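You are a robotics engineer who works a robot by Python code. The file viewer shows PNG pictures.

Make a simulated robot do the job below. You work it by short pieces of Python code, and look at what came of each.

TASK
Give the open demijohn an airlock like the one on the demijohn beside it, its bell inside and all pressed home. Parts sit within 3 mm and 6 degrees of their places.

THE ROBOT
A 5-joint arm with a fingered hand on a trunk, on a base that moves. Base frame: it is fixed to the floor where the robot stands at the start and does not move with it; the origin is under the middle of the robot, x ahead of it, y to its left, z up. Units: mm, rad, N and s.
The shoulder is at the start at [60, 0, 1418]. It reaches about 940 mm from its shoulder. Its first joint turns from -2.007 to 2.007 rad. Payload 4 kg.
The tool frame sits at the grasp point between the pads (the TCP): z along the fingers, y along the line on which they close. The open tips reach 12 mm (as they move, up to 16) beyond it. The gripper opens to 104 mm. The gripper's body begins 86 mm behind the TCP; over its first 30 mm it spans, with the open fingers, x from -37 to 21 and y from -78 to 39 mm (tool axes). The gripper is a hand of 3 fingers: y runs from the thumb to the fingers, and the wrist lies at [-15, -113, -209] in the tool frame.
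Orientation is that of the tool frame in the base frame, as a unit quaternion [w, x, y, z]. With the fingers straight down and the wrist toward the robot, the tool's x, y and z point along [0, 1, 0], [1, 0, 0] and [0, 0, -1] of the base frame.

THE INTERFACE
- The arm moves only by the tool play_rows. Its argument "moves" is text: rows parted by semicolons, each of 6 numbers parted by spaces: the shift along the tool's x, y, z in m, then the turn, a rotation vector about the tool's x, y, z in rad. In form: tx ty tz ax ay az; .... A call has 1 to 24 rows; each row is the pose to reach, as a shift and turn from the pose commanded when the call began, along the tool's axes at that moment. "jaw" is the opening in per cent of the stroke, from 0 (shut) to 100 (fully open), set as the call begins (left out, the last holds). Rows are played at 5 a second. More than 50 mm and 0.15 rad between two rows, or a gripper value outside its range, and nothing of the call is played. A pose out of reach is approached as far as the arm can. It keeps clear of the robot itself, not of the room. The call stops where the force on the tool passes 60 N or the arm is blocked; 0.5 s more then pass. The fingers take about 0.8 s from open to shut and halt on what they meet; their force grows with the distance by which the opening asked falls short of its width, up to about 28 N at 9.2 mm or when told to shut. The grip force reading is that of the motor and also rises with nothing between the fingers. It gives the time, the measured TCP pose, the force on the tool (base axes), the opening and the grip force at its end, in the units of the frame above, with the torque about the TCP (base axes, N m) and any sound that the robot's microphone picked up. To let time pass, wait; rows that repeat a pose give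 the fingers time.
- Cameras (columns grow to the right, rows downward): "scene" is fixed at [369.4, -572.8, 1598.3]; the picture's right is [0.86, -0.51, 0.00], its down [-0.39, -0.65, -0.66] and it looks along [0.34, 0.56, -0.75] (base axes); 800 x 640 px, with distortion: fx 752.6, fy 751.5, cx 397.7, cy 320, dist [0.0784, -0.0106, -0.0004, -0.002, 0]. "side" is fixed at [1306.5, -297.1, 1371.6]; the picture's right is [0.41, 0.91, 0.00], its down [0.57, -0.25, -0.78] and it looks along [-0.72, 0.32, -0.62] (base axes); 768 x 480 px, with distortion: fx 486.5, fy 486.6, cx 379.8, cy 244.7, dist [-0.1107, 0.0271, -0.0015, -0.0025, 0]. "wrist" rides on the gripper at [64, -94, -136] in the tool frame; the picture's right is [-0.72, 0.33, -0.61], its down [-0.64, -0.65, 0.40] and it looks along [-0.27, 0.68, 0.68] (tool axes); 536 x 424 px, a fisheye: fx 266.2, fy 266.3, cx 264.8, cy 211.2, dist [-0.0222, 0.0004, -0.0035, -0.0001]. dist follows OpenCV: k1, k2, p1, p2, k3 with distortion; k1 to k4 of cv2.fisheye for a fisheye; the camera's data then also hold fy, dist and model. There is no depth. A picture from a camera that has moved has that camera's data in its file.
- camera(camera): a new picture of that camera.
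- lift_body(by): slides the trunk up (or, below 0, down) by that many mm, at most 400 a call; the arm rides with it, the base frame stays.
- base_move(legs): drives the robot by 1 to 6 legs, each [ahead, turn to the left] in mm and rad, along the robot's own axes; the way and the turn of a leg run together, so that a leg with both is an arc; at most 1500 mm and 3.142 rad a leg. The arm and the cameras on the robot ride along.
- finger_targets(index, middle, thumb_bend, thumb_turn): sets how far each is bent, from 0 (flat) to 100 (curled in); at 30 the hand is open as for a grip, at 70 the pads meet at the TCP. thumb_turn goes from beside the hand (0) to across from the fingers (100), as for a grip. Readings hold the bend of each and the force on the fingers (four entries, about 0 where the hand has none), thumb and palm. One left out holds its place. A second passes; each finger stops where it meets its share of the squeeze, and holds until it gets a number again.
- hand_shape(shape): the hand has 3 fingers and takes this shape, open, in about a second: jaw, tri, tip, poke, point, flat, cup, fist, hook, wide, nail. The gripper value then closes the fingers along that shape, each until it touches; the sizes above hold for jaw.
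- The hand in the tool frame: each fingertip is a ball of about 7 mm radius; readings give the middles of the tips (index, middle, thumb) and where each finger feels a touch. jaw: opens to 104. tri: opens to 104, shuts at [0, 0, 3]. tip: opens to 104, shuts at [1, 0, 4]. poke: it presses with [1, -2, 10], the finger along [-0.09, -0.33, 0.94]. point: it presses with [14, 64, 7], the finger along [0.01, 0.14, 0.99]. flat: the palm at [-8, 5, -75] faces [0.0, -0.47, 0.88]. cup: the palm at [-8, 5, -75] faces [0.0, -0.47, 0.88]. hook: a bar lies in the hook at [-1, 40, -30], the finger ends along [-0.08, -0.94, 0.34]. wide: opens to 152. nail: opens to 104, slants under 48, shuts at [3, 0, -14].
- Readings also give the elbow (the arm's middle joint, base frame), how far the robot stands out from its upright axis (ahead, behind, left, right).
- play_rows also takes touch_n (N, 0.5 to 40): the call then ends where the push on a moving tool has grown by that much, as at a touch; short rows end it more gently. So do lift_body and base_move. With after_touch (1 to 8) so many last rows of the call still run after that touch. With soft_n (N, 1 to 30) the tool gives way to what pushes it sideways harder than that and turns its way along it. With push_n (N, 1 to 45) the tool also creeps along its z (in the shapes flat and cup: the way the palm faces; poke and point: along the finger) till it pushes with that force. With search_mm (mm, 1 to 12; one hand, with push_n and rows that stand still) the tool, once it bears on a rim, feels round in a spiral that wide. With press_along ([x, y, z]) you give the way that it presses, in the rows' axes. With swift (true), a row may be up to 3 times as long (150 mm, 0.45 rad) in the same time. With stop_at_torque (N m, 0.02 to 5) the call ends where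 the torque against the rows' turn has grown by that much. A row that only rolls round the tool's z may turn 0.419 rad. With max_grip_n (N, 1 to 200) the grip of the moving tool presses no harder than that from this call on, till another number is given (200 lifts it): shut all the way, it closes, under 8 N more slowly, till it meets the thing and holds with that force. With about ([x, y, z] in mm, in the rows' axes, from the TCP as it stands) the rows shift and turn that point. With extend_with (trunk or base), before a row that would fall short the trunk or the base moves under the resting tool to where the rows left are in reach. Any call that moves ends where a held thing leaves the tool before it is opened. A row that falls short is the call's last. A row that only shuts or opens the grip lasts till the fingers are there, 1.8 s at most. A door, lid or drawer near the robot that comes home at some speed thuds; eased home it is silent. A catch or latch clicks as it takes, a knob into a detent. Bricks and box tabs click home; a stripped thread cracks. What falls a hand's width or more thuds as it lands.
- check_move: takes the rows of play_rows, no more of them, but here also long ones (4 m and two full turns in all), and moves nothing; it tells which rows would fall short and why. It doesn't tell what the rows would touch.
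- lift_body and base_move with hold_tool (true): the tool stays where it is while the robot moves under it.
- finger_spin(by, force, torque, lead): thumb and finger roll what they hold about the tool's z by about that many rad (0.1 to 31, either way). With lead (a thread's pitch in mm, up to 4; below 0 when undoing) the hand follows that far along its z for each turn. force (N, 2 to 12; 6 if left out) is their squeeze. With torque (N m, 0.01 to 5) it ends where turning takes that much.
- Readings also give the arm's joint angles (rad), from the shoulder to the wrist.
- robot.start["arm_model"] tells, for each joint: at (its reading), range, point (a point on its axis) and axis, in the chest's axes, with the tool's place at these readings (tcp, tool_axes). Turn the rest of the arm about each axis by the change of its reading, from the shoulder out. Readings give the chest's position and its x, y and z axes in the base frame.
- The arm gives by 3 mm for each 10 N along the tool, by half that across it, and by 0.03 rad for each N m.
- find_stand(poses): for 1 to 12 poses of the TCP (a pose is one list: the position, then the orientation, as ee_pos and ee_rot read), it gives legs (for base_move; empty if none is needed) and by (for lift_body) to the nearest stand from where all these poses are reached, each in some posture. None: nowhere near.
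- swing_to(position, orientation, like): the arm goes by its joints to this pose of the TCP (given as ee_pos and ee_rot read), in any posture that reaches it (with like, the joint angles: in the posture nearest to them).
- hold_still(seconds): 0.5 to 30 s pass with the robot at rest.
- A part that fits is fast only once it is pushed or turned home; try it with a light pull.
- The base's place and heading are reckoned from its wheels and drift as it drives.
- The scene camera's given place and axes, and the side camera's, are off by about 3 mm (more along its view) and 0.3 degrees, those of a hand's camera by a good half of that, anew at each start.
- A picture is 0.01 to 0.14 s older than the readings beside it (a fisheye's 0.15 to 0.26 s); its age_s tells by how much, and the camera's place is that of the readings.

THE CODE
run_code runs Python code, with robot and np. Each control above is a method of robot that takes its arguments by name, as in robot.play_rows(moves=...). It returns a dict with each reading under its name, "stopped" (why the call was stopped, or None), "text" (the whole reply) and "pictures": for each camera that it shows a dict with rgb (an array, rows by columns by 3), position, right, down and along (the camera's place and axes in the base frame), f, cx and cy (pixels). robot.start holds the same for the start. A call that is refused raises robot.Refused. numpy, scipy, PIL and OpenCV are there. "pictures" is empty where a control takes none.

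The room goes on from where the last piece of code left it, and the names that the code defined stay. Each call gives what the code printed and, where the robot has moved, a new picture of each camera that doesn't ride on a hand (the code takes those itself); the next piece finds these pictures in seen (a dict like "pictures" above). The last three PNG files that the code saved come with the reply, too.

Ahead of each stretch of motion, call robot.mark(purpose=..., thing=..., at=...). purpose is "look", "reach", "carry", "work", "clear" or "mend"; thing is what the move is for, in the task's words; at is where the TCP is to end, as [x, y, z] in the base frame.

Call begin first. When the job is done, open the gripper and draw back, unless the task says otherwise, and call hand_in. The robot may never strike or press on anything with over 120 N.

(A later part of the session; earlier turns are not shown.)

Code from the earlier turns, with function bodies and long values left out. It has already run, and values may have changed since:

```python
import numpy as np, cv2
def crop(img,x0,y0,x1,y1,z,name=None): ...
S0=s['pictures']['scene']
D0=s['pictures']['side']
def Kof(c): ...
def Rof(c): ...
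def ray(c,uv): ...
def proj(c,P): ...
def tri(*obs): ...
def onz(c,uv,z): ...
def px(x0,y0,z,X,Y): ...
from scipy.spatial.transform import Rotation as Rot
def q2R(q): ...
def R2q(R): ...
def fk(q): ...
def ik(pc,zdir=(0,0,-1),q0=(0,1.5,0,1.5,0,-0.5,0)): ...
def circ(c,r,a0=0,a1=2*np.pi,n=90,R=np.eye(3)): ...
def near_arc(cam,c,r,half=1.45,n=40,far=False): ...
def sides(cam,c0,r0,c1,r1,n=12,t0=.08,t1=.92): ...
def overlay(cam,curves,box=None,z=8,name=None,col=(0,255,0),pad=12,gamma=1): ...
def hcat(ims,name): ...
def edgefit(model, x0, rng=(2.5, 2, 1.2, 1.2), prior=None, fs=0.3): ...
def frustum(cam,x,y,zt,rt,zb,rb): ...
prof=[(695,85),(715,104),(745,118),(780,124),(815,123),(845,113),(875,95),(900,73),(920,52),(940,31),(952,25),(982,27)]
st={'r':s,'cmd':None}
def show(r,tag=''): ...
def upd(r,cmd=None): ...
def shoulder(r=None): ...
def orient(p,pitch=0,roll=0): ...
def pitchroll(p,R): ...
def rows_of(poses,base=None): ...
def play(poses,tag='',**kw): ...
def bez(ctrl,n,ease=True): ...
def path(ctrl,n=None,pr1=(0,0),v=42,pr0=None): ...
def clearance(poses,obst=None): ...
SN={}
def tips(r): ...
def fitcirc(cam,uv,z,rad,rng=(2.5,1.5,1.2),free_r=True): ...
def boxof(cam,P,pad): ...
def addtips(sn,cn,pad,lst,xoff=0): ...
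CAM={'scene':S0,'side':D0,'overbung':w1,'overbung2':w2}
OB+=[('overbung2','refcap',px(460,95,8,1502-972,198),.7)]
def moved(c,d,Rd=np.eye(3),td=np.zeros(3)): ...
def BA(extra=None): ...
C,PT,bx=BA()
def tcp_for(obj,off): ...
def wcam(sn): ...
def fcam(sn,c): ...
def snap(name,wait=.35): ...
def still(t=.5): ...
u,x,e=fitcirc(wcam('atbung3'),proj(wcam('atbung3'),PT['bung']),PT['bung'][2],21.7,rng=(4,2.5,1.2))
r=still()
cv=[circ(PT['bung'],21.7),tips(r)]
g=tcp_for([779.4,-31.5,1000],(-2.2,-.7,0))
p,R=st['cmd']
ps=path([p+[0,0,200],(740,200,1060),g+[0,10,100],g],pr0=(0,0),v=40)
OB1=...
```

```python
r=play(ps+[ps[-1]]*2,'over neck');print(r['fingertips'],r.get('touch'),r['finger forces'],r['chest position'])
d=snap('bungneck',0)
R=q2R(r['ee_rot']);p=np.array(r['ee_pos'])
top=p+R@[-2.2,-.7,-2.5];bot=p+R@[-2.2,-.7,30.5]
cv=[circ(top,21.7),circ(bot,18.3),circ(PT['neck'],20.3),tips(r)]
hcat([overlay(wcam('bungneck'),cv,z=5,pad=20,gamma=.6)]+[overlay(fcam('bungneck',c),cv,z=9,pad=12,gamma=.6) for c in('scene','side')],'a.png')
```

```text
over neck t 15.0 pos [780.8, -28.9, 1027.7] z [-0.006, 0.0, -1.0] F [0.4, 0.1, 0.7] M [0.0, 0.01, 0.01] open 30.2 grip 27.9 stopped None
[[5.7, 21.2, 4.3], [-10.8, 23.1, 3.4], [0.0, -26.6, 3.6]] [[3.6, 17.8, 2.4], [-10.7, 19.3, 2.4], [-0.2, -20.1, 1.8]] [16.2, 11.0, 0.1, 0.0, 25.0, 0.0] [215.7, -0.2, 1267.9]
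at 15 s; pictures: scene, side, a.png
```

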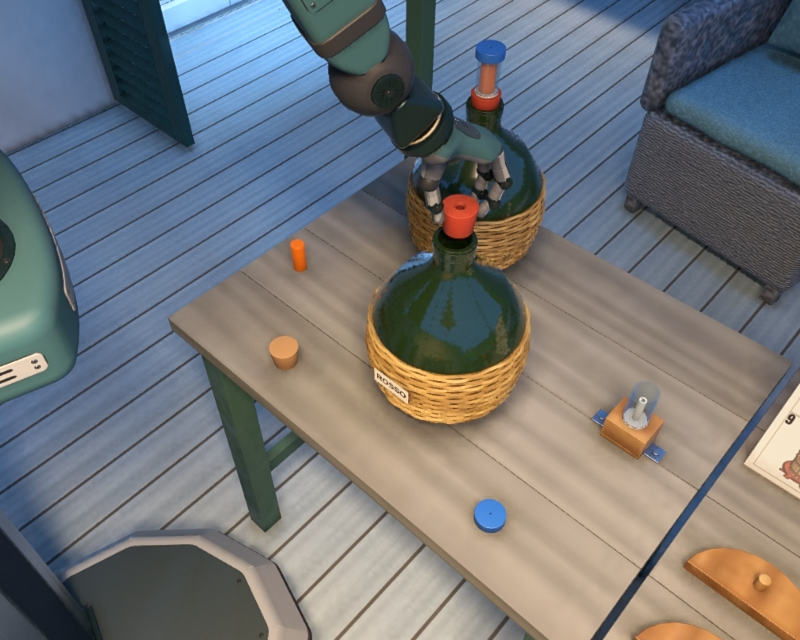

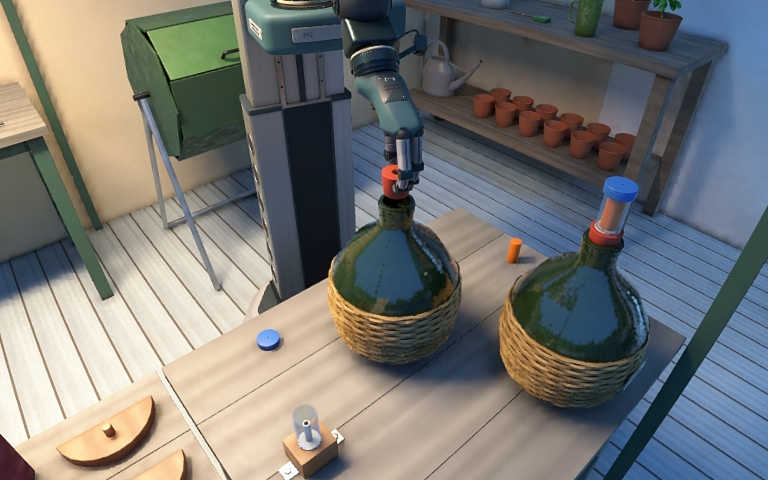

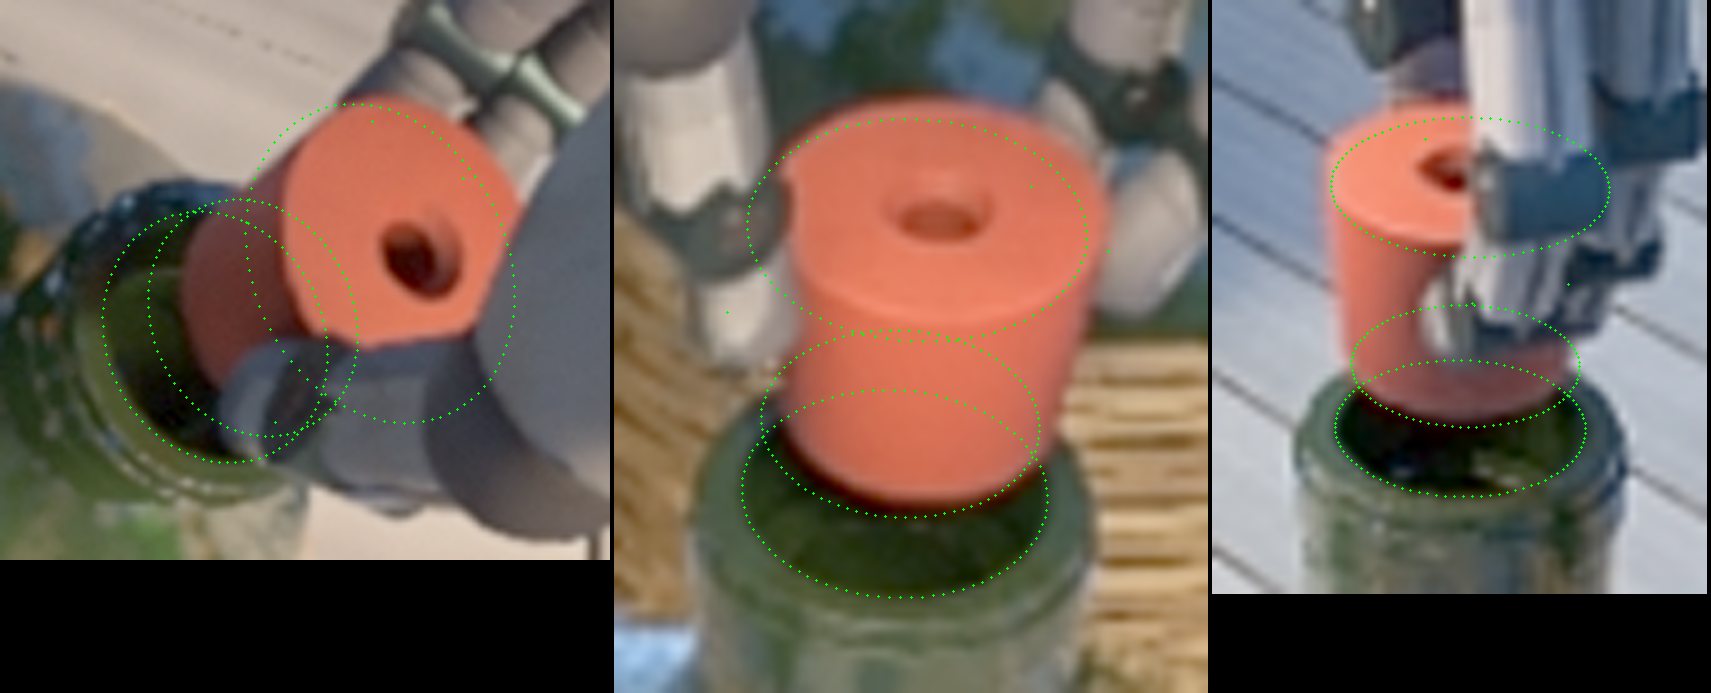

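```python
def axR(a,b): return Rot.from_rotvec([-b,a,0]).as_matrix()   # axis leans by a toward +x, b toward +y
def arc_in(cam,c,r,R,a0,a1,n=30):
    d=R.T@(cam['position']-np.array(c));a=np.arctan2(d[1],d[0]);return circ(c,r,a+a0,a+a1,n,R)
cs,cd,cw=fcam('bungneck','scene'),fcam('bungneck','side'),wcam('bungneck')
def model(x):
    R=axR(x[3],x[4]);t=x[:3];b=t-33*R[:,2]
    o=[(cs,arc_in(cs,t,21.7,R,-1.0,4.1,50)),(cs,arc_in(cs,b,18.3,R,-1.3,1.3))]
    ss=sides(cs,b,18.3,t,21.7,t0=.1,t1=.5);o+=[(cs,k) for k in ss]
    o+=[(cd,arc_in(cd,t,21.7,R,-2.5,-.1)),(cd,sides(cd,b,18.3,t,21.7)[1]),(cd,arc_in(cd,b,18.3,R,-1.2,1.2))]
    return o
x,e,_=edgefit(model,list(top+[3,-1,3])+[0,0],rng=(3,2,1.5,1.2));print(x[:3],np.degrees(x[3:]),e);xb=x
R_=axR(x[3],x[4]);print('bottom',x[:3]-33*R_[:,2],'neck',PT['neck'],'in tool',R.T@(x[:3]-p))
def mw(x):
    R=axR(x[3],x[4]);t=x[:3];b=t-33*R[:,2]
    return [(cw,arc_in(cw,t,21.7,R,-.2,3.1,50)),(cw,arc_in(cw,b,18.3,R,0.0,1.4))]
xw,e,_=edgefit(mw,xb,rng=(3,2,1.5,1.2));print('wrist',xw[:3],np.degrees(xw[3:]),e)
def mn(x): return [(cw,arc_in(cw,(x[0],x[1],PT['neck'][2]),20.3,np.eye(3),-.3,1.9))]
xn,e,_=edgefit(mn,PT['neck'][:2]+[-3,1],rng=(3,2,1.5,1.2));print('neck in wrist',xn,e)
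hcat([overlay(cw,[k for c,k in mw(xw)+mn(xn)],z=6,pad=20,gamma=.6)]+[overlay(cam,[k for c,k in model(xb) if c is cam],z=10,pad=12,gamma=.6) for cam in(cs,cd)],'a.png')
```

```text
[ 781.65  -33.06 1033.95] [ 0.38 -0.23] 0.10738757561015519
bottom [ 781.43  -32.93 1000.95] neck [779.37 -31.52 985.32] in tool [-4.08  1.17 -6.26]
wrist [ 787.06  -38.   1023.92] [2.72 1.66] 0.04508144660020154
neck in wrist [774.7  -29.53] 0.1511228121421883
at 15 s; pictures: a.png
```

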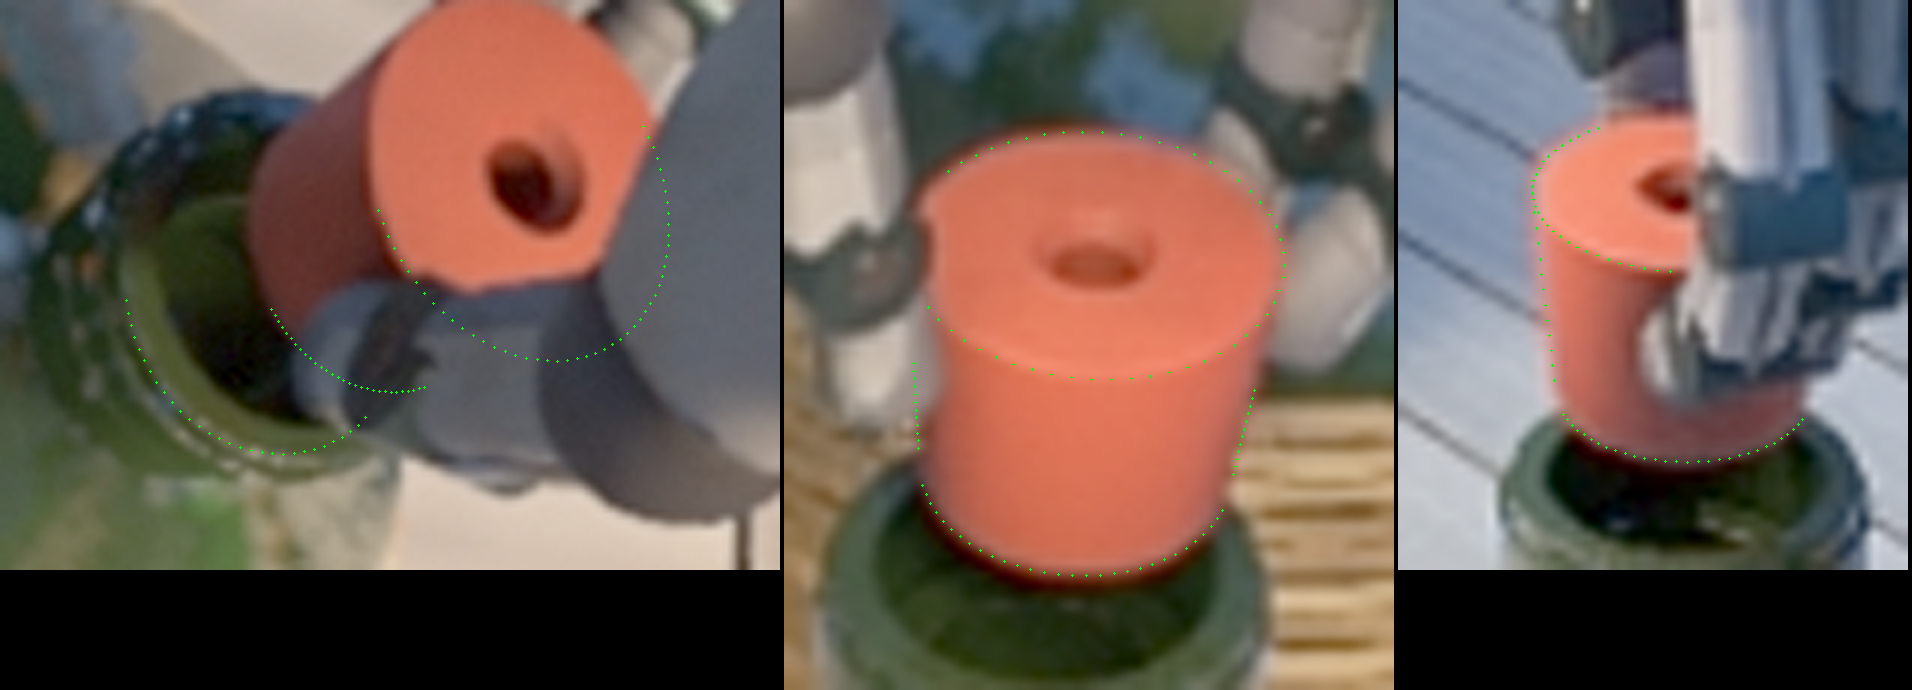

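```python
def bung_in_wrist(sn,x0):
    cw=wcam(sn)
    def mw(x):
        t=x[:3];I=np.eye(3)
        return [(cw,arc_in(cw,t,21.7,I,-3.3,-.1,60))]
    x,e,_=edgefit(mw,x0,rng=(4,2.5,1.5,1.2));r=SN[sn]['r']
    print('wrist bung top',x,e,'tool',q2R(r['ee_rot']).T@(x-r['ee_pos']))
    return x,overlay(cw,[k for c,k in mw(x)],z=4,pad=35,gamma=.6)
xw,im=bung_in_wrist('bungneck',xb[:3])
p,R=st['cmd'];q=p+[-2.1,1.4,0]
ps=[(q+[0,0,-dz],orient(q)) for dz in (5,10,14,18,22,25,28,31,33,35)]
robot.mark(purpose='carry',thing='bored red bung into the open demijohn\'s neck',at=(q+[0,0,-33]).tolist())
r=play(ps,'lower',touch_n=5);print(r['text'])
d=snap('bungin',0)
hcat([im,crop(d['wrist']['rgb'],200,210,320,330,4),crop(d['scene']['rgb'],420,190,500,270,7),crop(d['side']['rgb'],365,165,435,235,8)],'a.png')
```

```text
wrist bung top [ 784.75  -35.49 1029.15] 0.13960907322699354 tool [-6.23  4.5  -1.48]
lower t 17.6 pos [779.7, -26.5, 997.2] z [-0.003, 0.003, -1.0] F [-0.4, 0.5, 1.9] M [-0.01, -0.03, 0.0] open 29.3 grip 28.2 stopped stopped in row 10: the force on the tool changed by as much as was asked; the commanded pose now lies on the row's line, as far along as the tool got
time: 17.6
ee_pos: [779.7, -26.5, 997.2]
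ee_rot: [-0.002, 0.737, 0.676, 0.0]
ft_force: [-0.4, 0.5, 1.9]
moment: [-0.01, -0.03, 0.0]
opening: 29.3
finger_force: 28.2
shape: jaw
bend: [60.0, 58.0, 55.0, 100.0]
finger forces: [17.8, 13.5, 0.0, 0.0, 27.3, 0.1]
fingertips: [[5.7, 21.2, 4.3], [-12.2, 23.0, 3.5], [-0.4, -26.0, 2.6]]
touch: [[3.9, 18.0, 4.5], [-9.4, 19.2, 4.1], [-0.7, -21.4, 1.6]]
joint angles: [0.091, 0.616, 0.0, 2.15, 0.0, -0.269, 0.002]
elbow: [502.7, -18.4, 1524.2]
joints allow a turn about the tool's z of: [0.0, 0.0]
trunk travel left (down, up): [-781.0, 209.0]
robot x, y, heading: [216.7, 1.2, 0.007]
stands out: [623.0, 286.0, 326.0, 326.0]
chest position: [215.7, -0.3, 1267.8]
chest axes: [[1.0, 0.005, 0.0002], [-0.005, 1.0, -0.0001], [-0.0002, 0.0001, 1.0]]
stopped in row 10: the force on the tool changed by as much as was asked; the commanded pose now lies on the row's line, as far along as the tool got
at 18 s; pictures: scene, side
```

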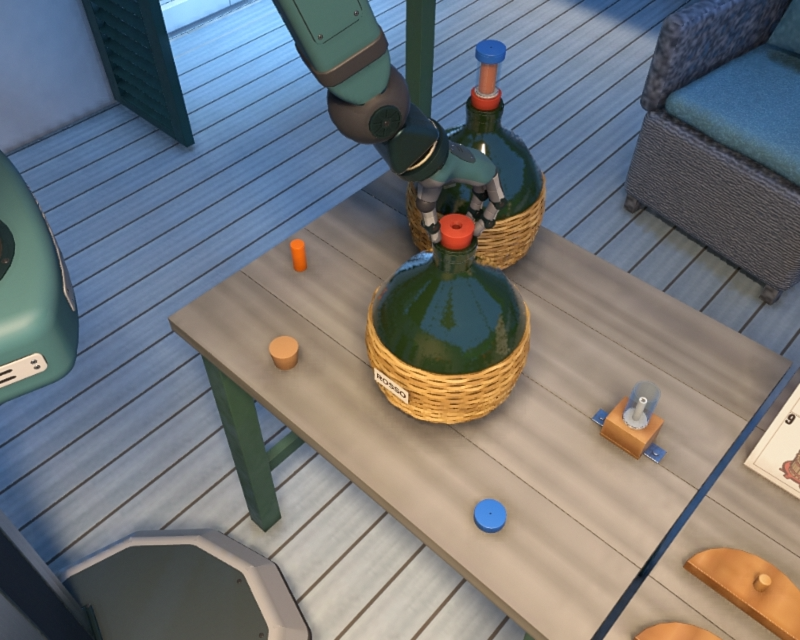

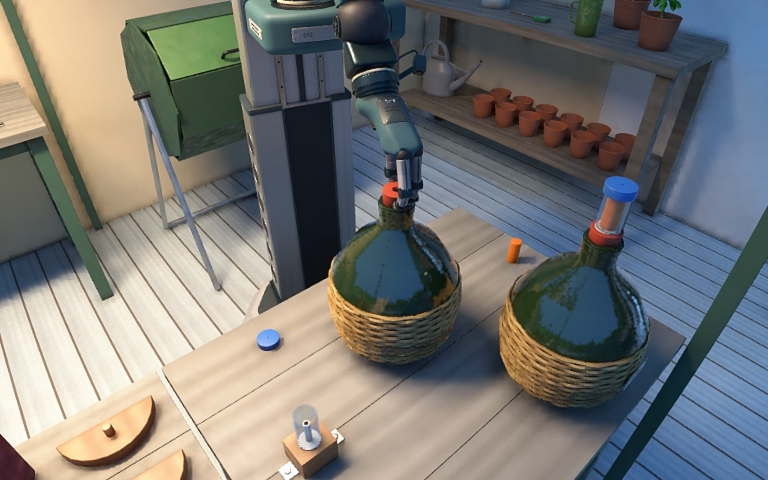

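```python
import os;print(os.listdir('.'))
def bung_fixed(sn,x0,full=False):
    cs,cd=fcam(sn,'scene'),fcam(sn,'side')
    def model(x):
        R=axR(x[3],x[4]);t=x[:3]
        if full: return [(cs,circ(t,21.7,n=60,R=R)),(cd,circ(t,21.7,n=60,R=R))]
        return [(cs,arc_in(cs,t,21.7,R,-1.0,4.1,50)),(cd,arc_in(cd,t,21.7,R,-2.5,-.1))]
    x,e,_=edgefit(model,list(x0)+[0,0],rng=(3,2,1.5,1.2),prior=lambda x:x[3:]*10);print('bung top',x[:3],np.degrees(x[3:]),e,'above rim',x[2]-PT['neck'][2])
    return x,[overlay(cam,[k for c,k in model(x) if c is cam]+[circ(PT['neck'],20.3,n=30)],z=10,pad=16,gamma=.6) for cam in(cs,cd)]
x,ims=bung_fixed('bungin',[779.4,-31.5,1003.5])
hcat(ims+[crop((255*(d['wrist']['rgb']/255.)**.6).astype(np.uint8),200,210,320,330,5)],'d.png')
```

```text
['now.json', '.link', '.new', 'a.png', '.mark', 'c.png', '.shown', 'printed.txt', 'pics', 'b.png']
bung top [ 779.67  -31.1  1003.93] [ 0.57 -0.31] 0.10746746232676577 above rim 18.60396030009258
at 18 s; pictures: d.png
```

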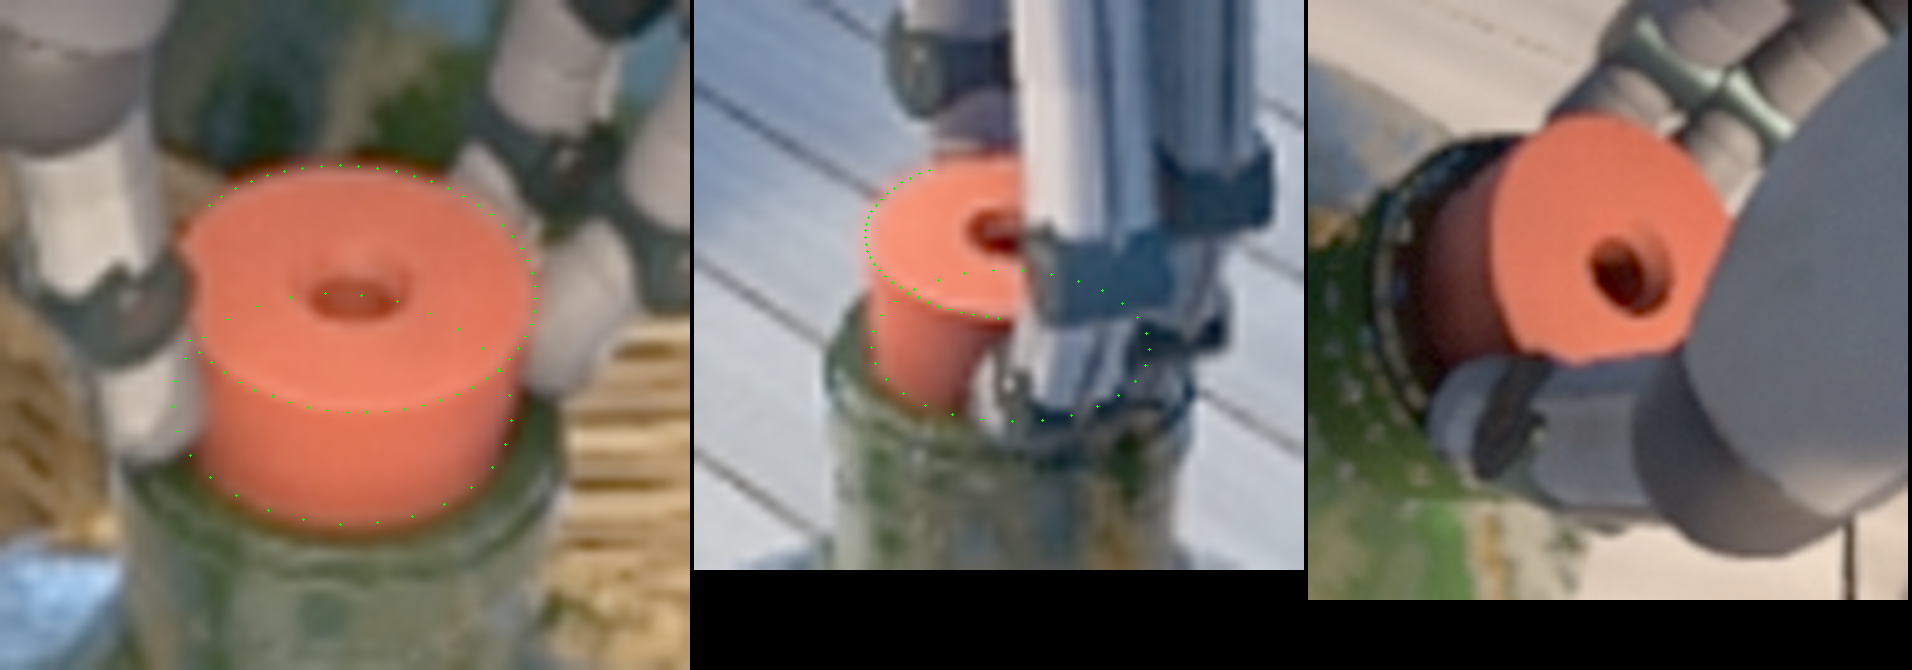

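```python
# reference height first (no motion)
cs,cd=fcam('bungin','scene'),fcam('bungin','side');cs['rgb']=S0['rgb'];cd['rgb']=D0['rgb']
def mref(x):
    t=(x[0],x[1],x[2]);I=np.eye(3)
    return [(cs,arc_in(cs,t,21.7,I,1.45,2.1,12)),(cs,arc_in(cs,t,21.7,I,-2.1,-1.45,12)),(cd,arc_in(cd,t,21.7,I,-2.2,2.2,50)),(cs,circ((x[0],x[1],x[3]),20.5,n=50)),(cd,circ((x[0],x[1],x[3]),20.5,n=50))]
xr,e,_=edgefit(mref,[975,185.5,1001,1068.7],rng=(2,1.5,1.2));print('ref bung top, cap top',xr,e)
hcat([overlay(cam,[k for c,k in mref(xr) if c is cam]+[circ((xr[0],xr[1],PT['neck'][2]),20.3,n=30)],z=9,pad=10,gamma=.6) for cam in(cs,cd)],'e.png')
robot.mark(purpose='work',thing='press the bung home',at=[780,-30,1012])
p,R=st['cmd']
r=play([(p,R)],'open',jaw=56);print(r['fingertips'],r['finger forces'])
```

```text
ref bung top, cap top [ 974.69  185.34 1000.79 1068.37] 0.11615060255434323
open t 18.9 pos [779.7, -26.7, 996.8] z [-0.004, 0.002, -1.0] F [0.3, -0.7, 0.5] M [0.0, 0.01, -0.03] open 58.7 grip 0.0 stopped None
[[5.6, 36.6, 3.9], [-10.7, 37.5, 3.8], [0.1, -38.0, 3.4]] [0.1, 0.1, 0.0, 0.1, 0.0, 0.1]
at 19 s; pictures: scene, side, e.png
```

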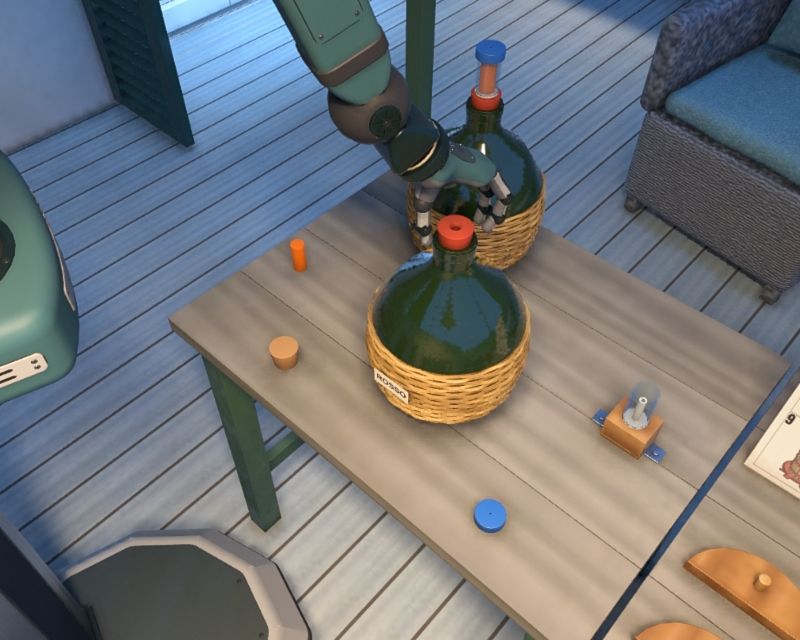

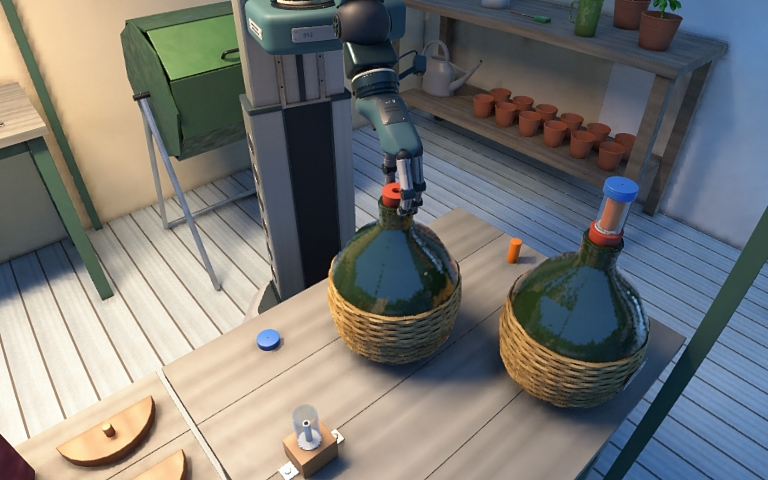

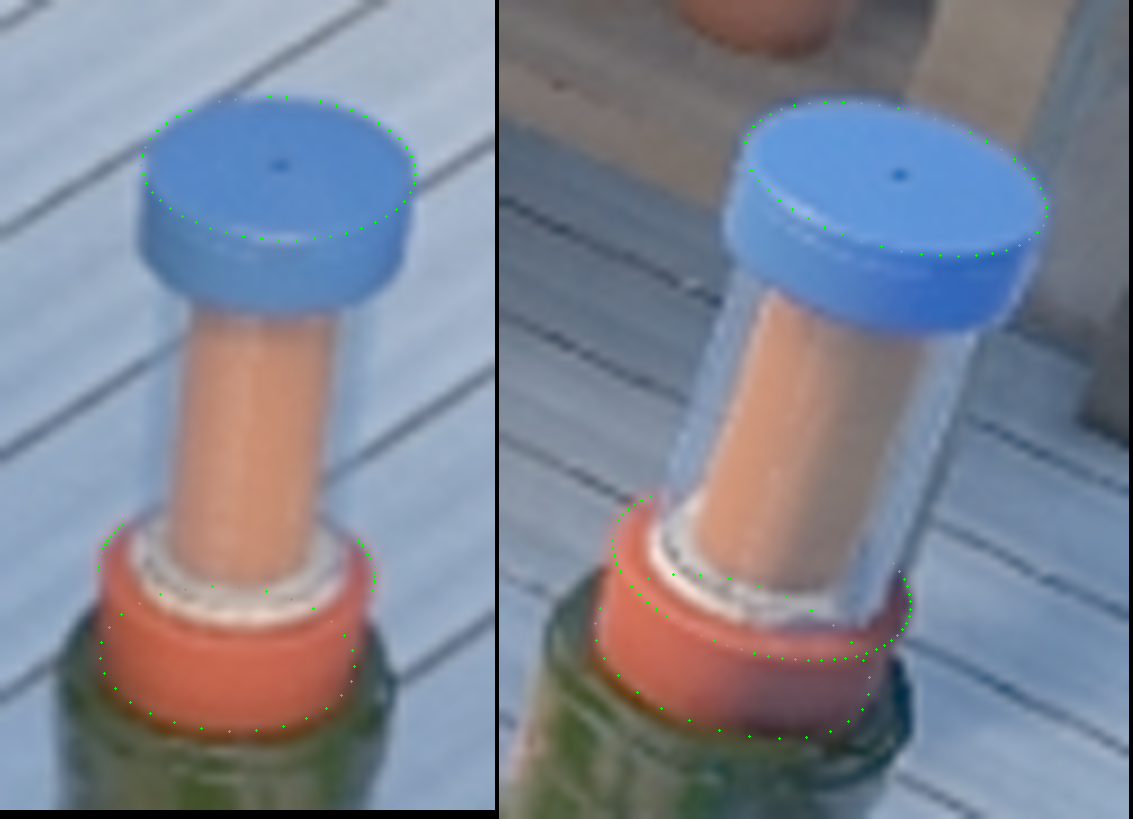

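```python
d=snap('bungfree',0)
x,ims=bung_fixed('bungfree',[779.4,-31.5,1002])
xw,im=bung_in_wrist('bungfree',x[:3])
hcat(ims+[im],'f.png')
```

```text
bung top [ 779.2   -31.23 1002.01] [-0.03 -1.03] 0.10194765084757655 above rim 16.68566296458107
wrist bung top [782.15 -33.4  995.61] 0.13338374238842948 tool [-6.47  3.02  1.17]
at 19 s; pictures: f.png
```

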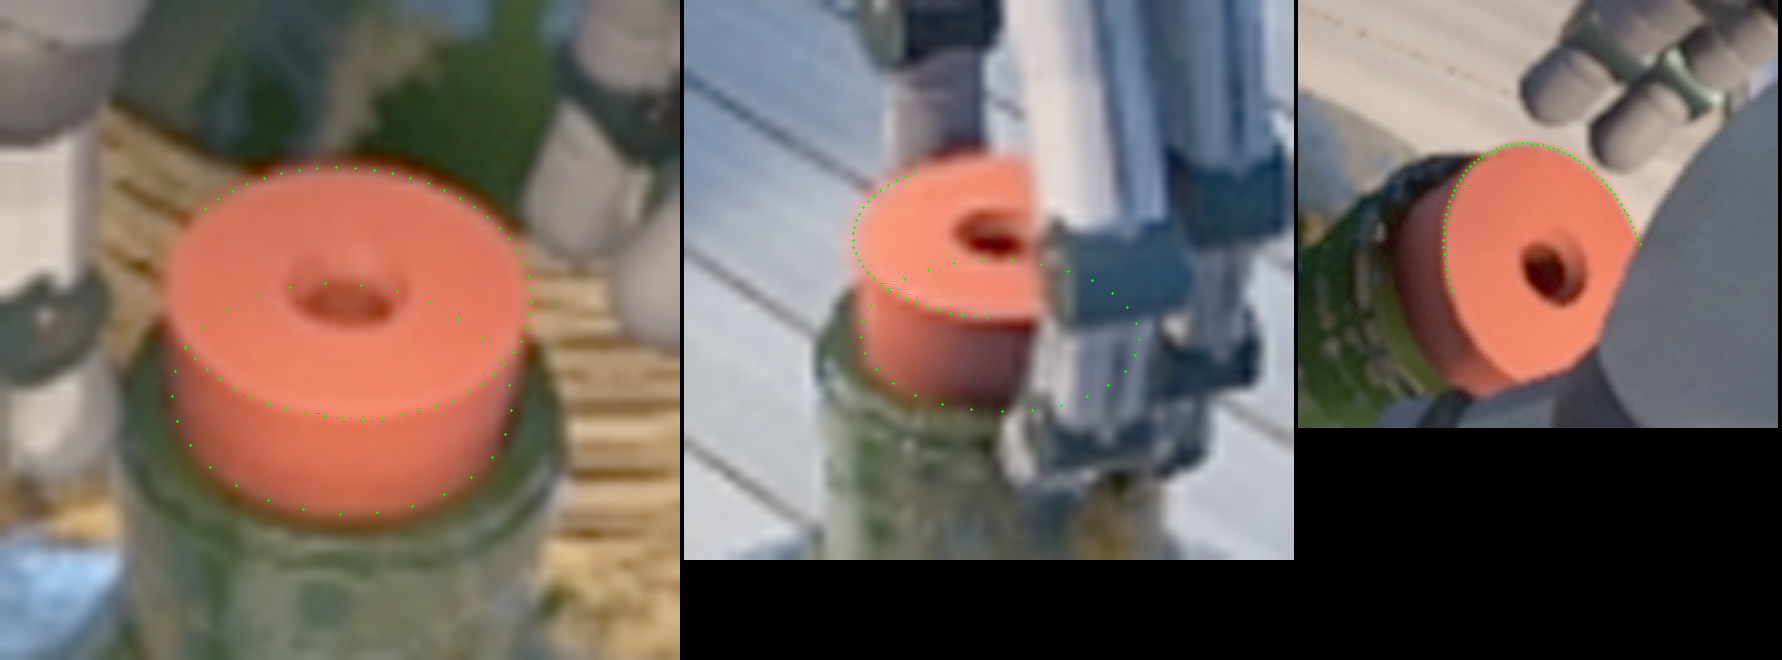

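```python
g=tcp_for([779.6,-31.3,1000],(-1.8,0.5,0));g[2]=1020
p,R=st['cmd']
r=play([(np.r_[p[:2],1009],R),(g,orient(g))],'up')
r=play([(g,orient(g))],'shut',jaw=0);print(r['fingertips'],r['finger forces'])
q=g+[0,0,-4]
r=play([(q,orient(q))]*10,'press',push_n=35);print(r['text'])
d=snap('bungpress',0)
hcat([crop(d['scene']['rgb'],410,170,510,270,7),crop(d['side']['rgb'],360,155,440,235,8),crop(d['wrist']['rgb'],190,210,310,330,5)],'g.png')
```

```text
up t 19.6 pos [780.6, -31.2, 1018.4] z [0.004, -0.002, -1.0] F [0.3, -0.4, 0.0] M [-0.01, 0.01, 0.02] open 58.5 grip 0.2 stopped None
shut t 22.3 pos [780.6, -31.2, 1018.1] z [0.003, -0.003, -1.0] F [-0.1, -0.4, 0.3] M [0.01, 0.01, -0.03] open 0.2 grip 15.8 stopped None
[[6.3, 4.0, 4.6], [-11.5, 2.4, 4.2], [0.3, -7.0, 2.5]] [0.1, 0.1, 0.1, 0.1, 0.0, 0.0]
press t 24.6 pos [782.4, -30.2, 1010.0] z [0.023, -0.001, -1.0] F [1.3, -3.4, 35.5] M [0.18, -0.05, -0.02] open 0.2 grip 28.2 stopped None
time: 24.6
ee_pos: [782.4, -30.2, 1010.0]
ee_rot: [0.008, 0.738, 0.675, 0.008]
ft_force: [1.3, -3.4, 35.5]
mean force: [0.71, -2.84, 30.06]
moment: [0.18, -0.05, -0.02]
opening: 0.2
finger_force: 28.2
shape: jaw
bend: [72.0, 72.0, 73.0, 100.0]
finger forces: [0.0, 0.0, 0.1, 0.0, 0.0, 0.1]
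fingertips: [[5.2, -0.6, 1.8], [-10.1, -0.3, 1.8], [-2.1, -2.6, 1.2]]
joint angles: [0.094, 0.59, 0.0, 2.154, 0.0, -0.269, 0.0]
elbow: [496.9, -15.9, 1528.2]
joints allow a turn about the tool's z of: [0.0, 0.0]
trunk travel left (down, up): [-781.0, 209.0]
robot x, y, heading: [216.7, 1.2, 0.007]
stands out: [609.0, 286.0, 326.0, 326.0]
chest position: [213.1, -0.7, 1266.2]
chest axes: [[1.0, 0.005, 0.0023], [-0.005, 1.0, 0.0002], [-0.0023, -0.0003, 1.0]]
heard: snap
at 25 s; pictures: scene, side, g.png
```

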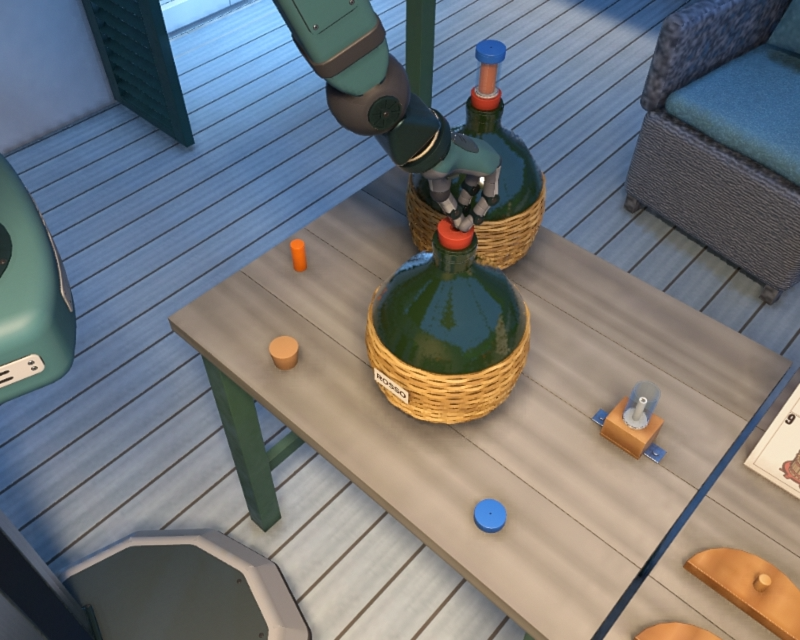

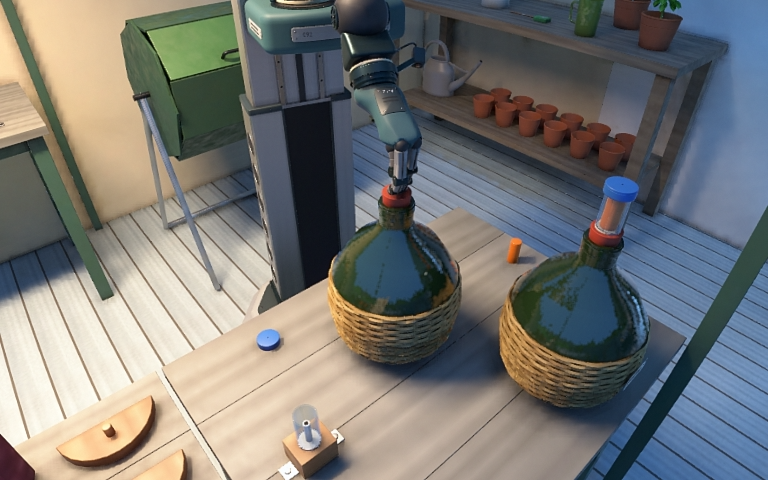

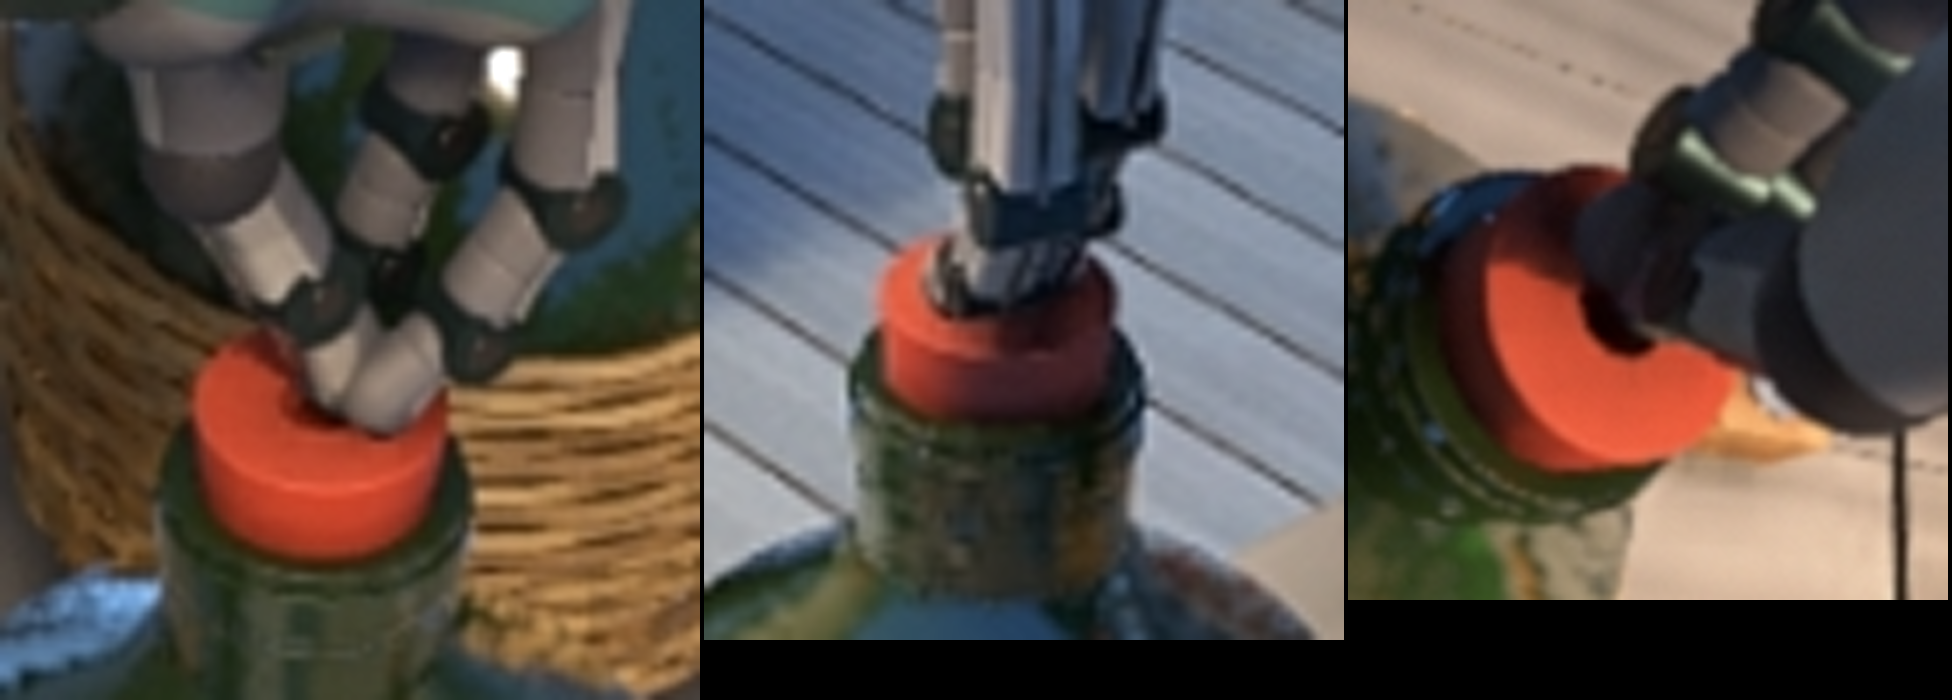

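```python
st['cmd']=(np.r_[q[:2],1000.5],orient(q))
OB1=[((779.4,-31.5),[(z+4,r-10 if z<900 else r) for z,r in prof]+[(1001,22)]),((975,185),[(z+4,r-10 if z<900 else r) for z,r in prof]+[(1004,22),(1071,21)])]
sh0=np.array([276,0.1,1268.])
def shoulder(r=None): return sh0
BODY=np.array([947.5,-242,739.])
g=tcp_for(BODY+[0,0,36],(-2.2,0,0));print(g)
p,R=st['cmd']
ps=path([p+[0,0,110],(850,-170,1060),g+[0,0,220],g+[0,0,110],g],pr0=(0,0),v=42)
print(len(ps),clearance(ps[3:],OB1));print(np.array([q for q,_ in ps]))
print(robot.check_move(moves=rows_of(ps))['text'])
```

```text
[ 948.28 -239.94  775.  ]
16 (31.1, 0, (0, 0, 15))
[[ 779.81  -30.53 1014.73]
 [ 783.29  -36.95 1034.11]
 [ 793.25  -54.01 1051.13]
 [ 809.48  -79.5  1057.52]
 [ 829.17 -107.88 1053.74]
 [ 850.67 -136.41 1042.04]
 [ 872.73 -163.47 1023.65]
 [ 894.01 -187.64  999.25]
 [ 912.93 -207.55  969.65]
 [ 927.96 -222.23  936.26]
 [ 938.28 -231.63  901.35]
 [ 944.24 -236.73  867.43]
 [ 947.04 -238.99  836.54]
 [ 948.04 -239.77  810.14]
 [ 948.27 -239.93  789.3 ]
 [ 948.28 -239.94  775.  ]]
every row is in reach
fingertips at the last pose, as now bent (base frame): [[950.0, -236.0, 769.0], [946.0, -251.0, 769.0], [947.0, -243.0, 770.0]]
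at 25 s; pictures: scene, side
```

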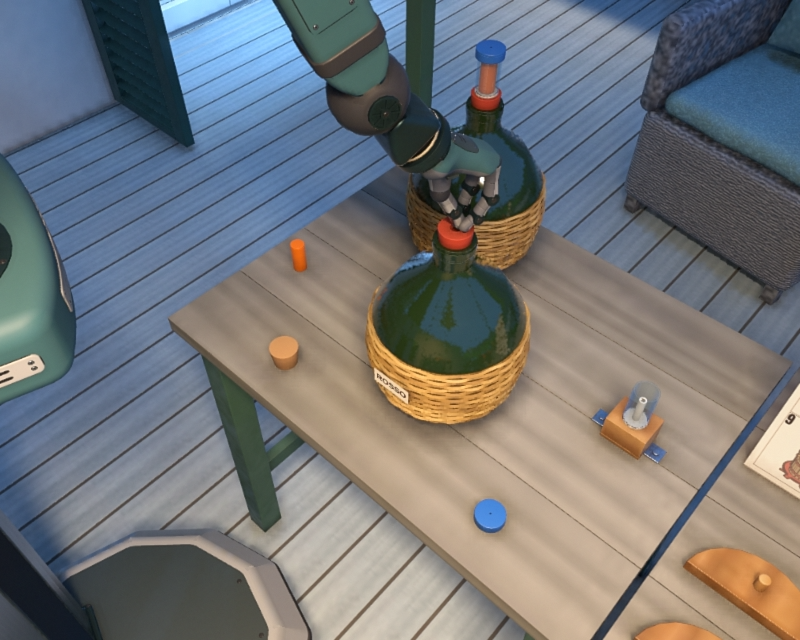

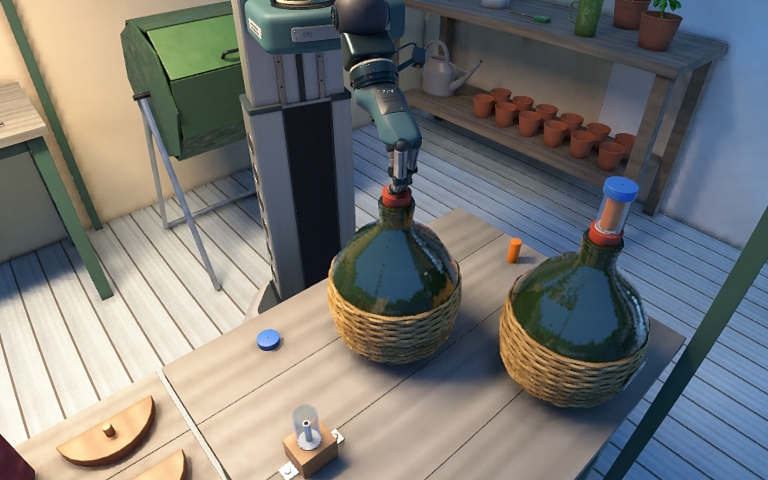

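```python
import re,ast
def sync(pose=None):
    # shift my record of the commanded pose so that it agrees with check_move's fingertip forecast (moves nothing)
    p0,R0=st['cmd'];pose=pose or (p0,R0)
    t=robot.check_move(moves=rows_of([pose]))['text']
    f=np.array(ast.literal_eval(re.search(r'base frame\): (\[\[.*\]\])',t).group(1)))
    dlt=(f-(pose[0]+np.array(st['r']['fingertips'])@pose[1].T)).mean(0);print('sync',dlt)
    st['cmd']=(p0+dlt,R0)
sync(ps[-1])
robot.mark(purpose='reach',thing='clear airlock body in its holder',at=g.tolist())
r=play(ps+[ps[-1]]*2,'at body',jaw=66);print(r['fingertips'],r['chest position'])
d=snap('atbody',0)
cv=[circ(BODY,17),circ(BODY+[0,0,65],17),circ(PT['tube'],5,n=20),tips(r)]
hcat([overlay(wcam('atbody'),cv,z=4,pad=20,gamma=.8)]+[overlay(fcam('atbody',c),cv,z=7,pad=20,gamma=.8) for c in('scene','side')],'a.png')
x,ims=bung_fixed('atbody',[779.4,-31.5,1001],True);hcat(ims,'b.png');BUNG=x[:3].copy()
```

```text
sync [ 1.3  -1.62 -4.07]
at body t 28.3 pos [947.9, -241.0, 774.9] z [-0.001, -0.006, -1.0] F [0.3, -1.0, 0.1] M [0.01, 0.03, 0.02] open 69.3 grip 0.1 stopped None
[[6.8, 42.4, 4.2], [-10.9, 40.7, 3.7], [-0.3, -41.7, 3.4]] [216.6, 0.5, 1267.0]
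bung top [777.74 -30.64 999.55] [-0.28 -0.26] 0.06654245173249822 above rim 14.231607199902783
at 28 s; pictures: scene, side, a.png, b.png
```

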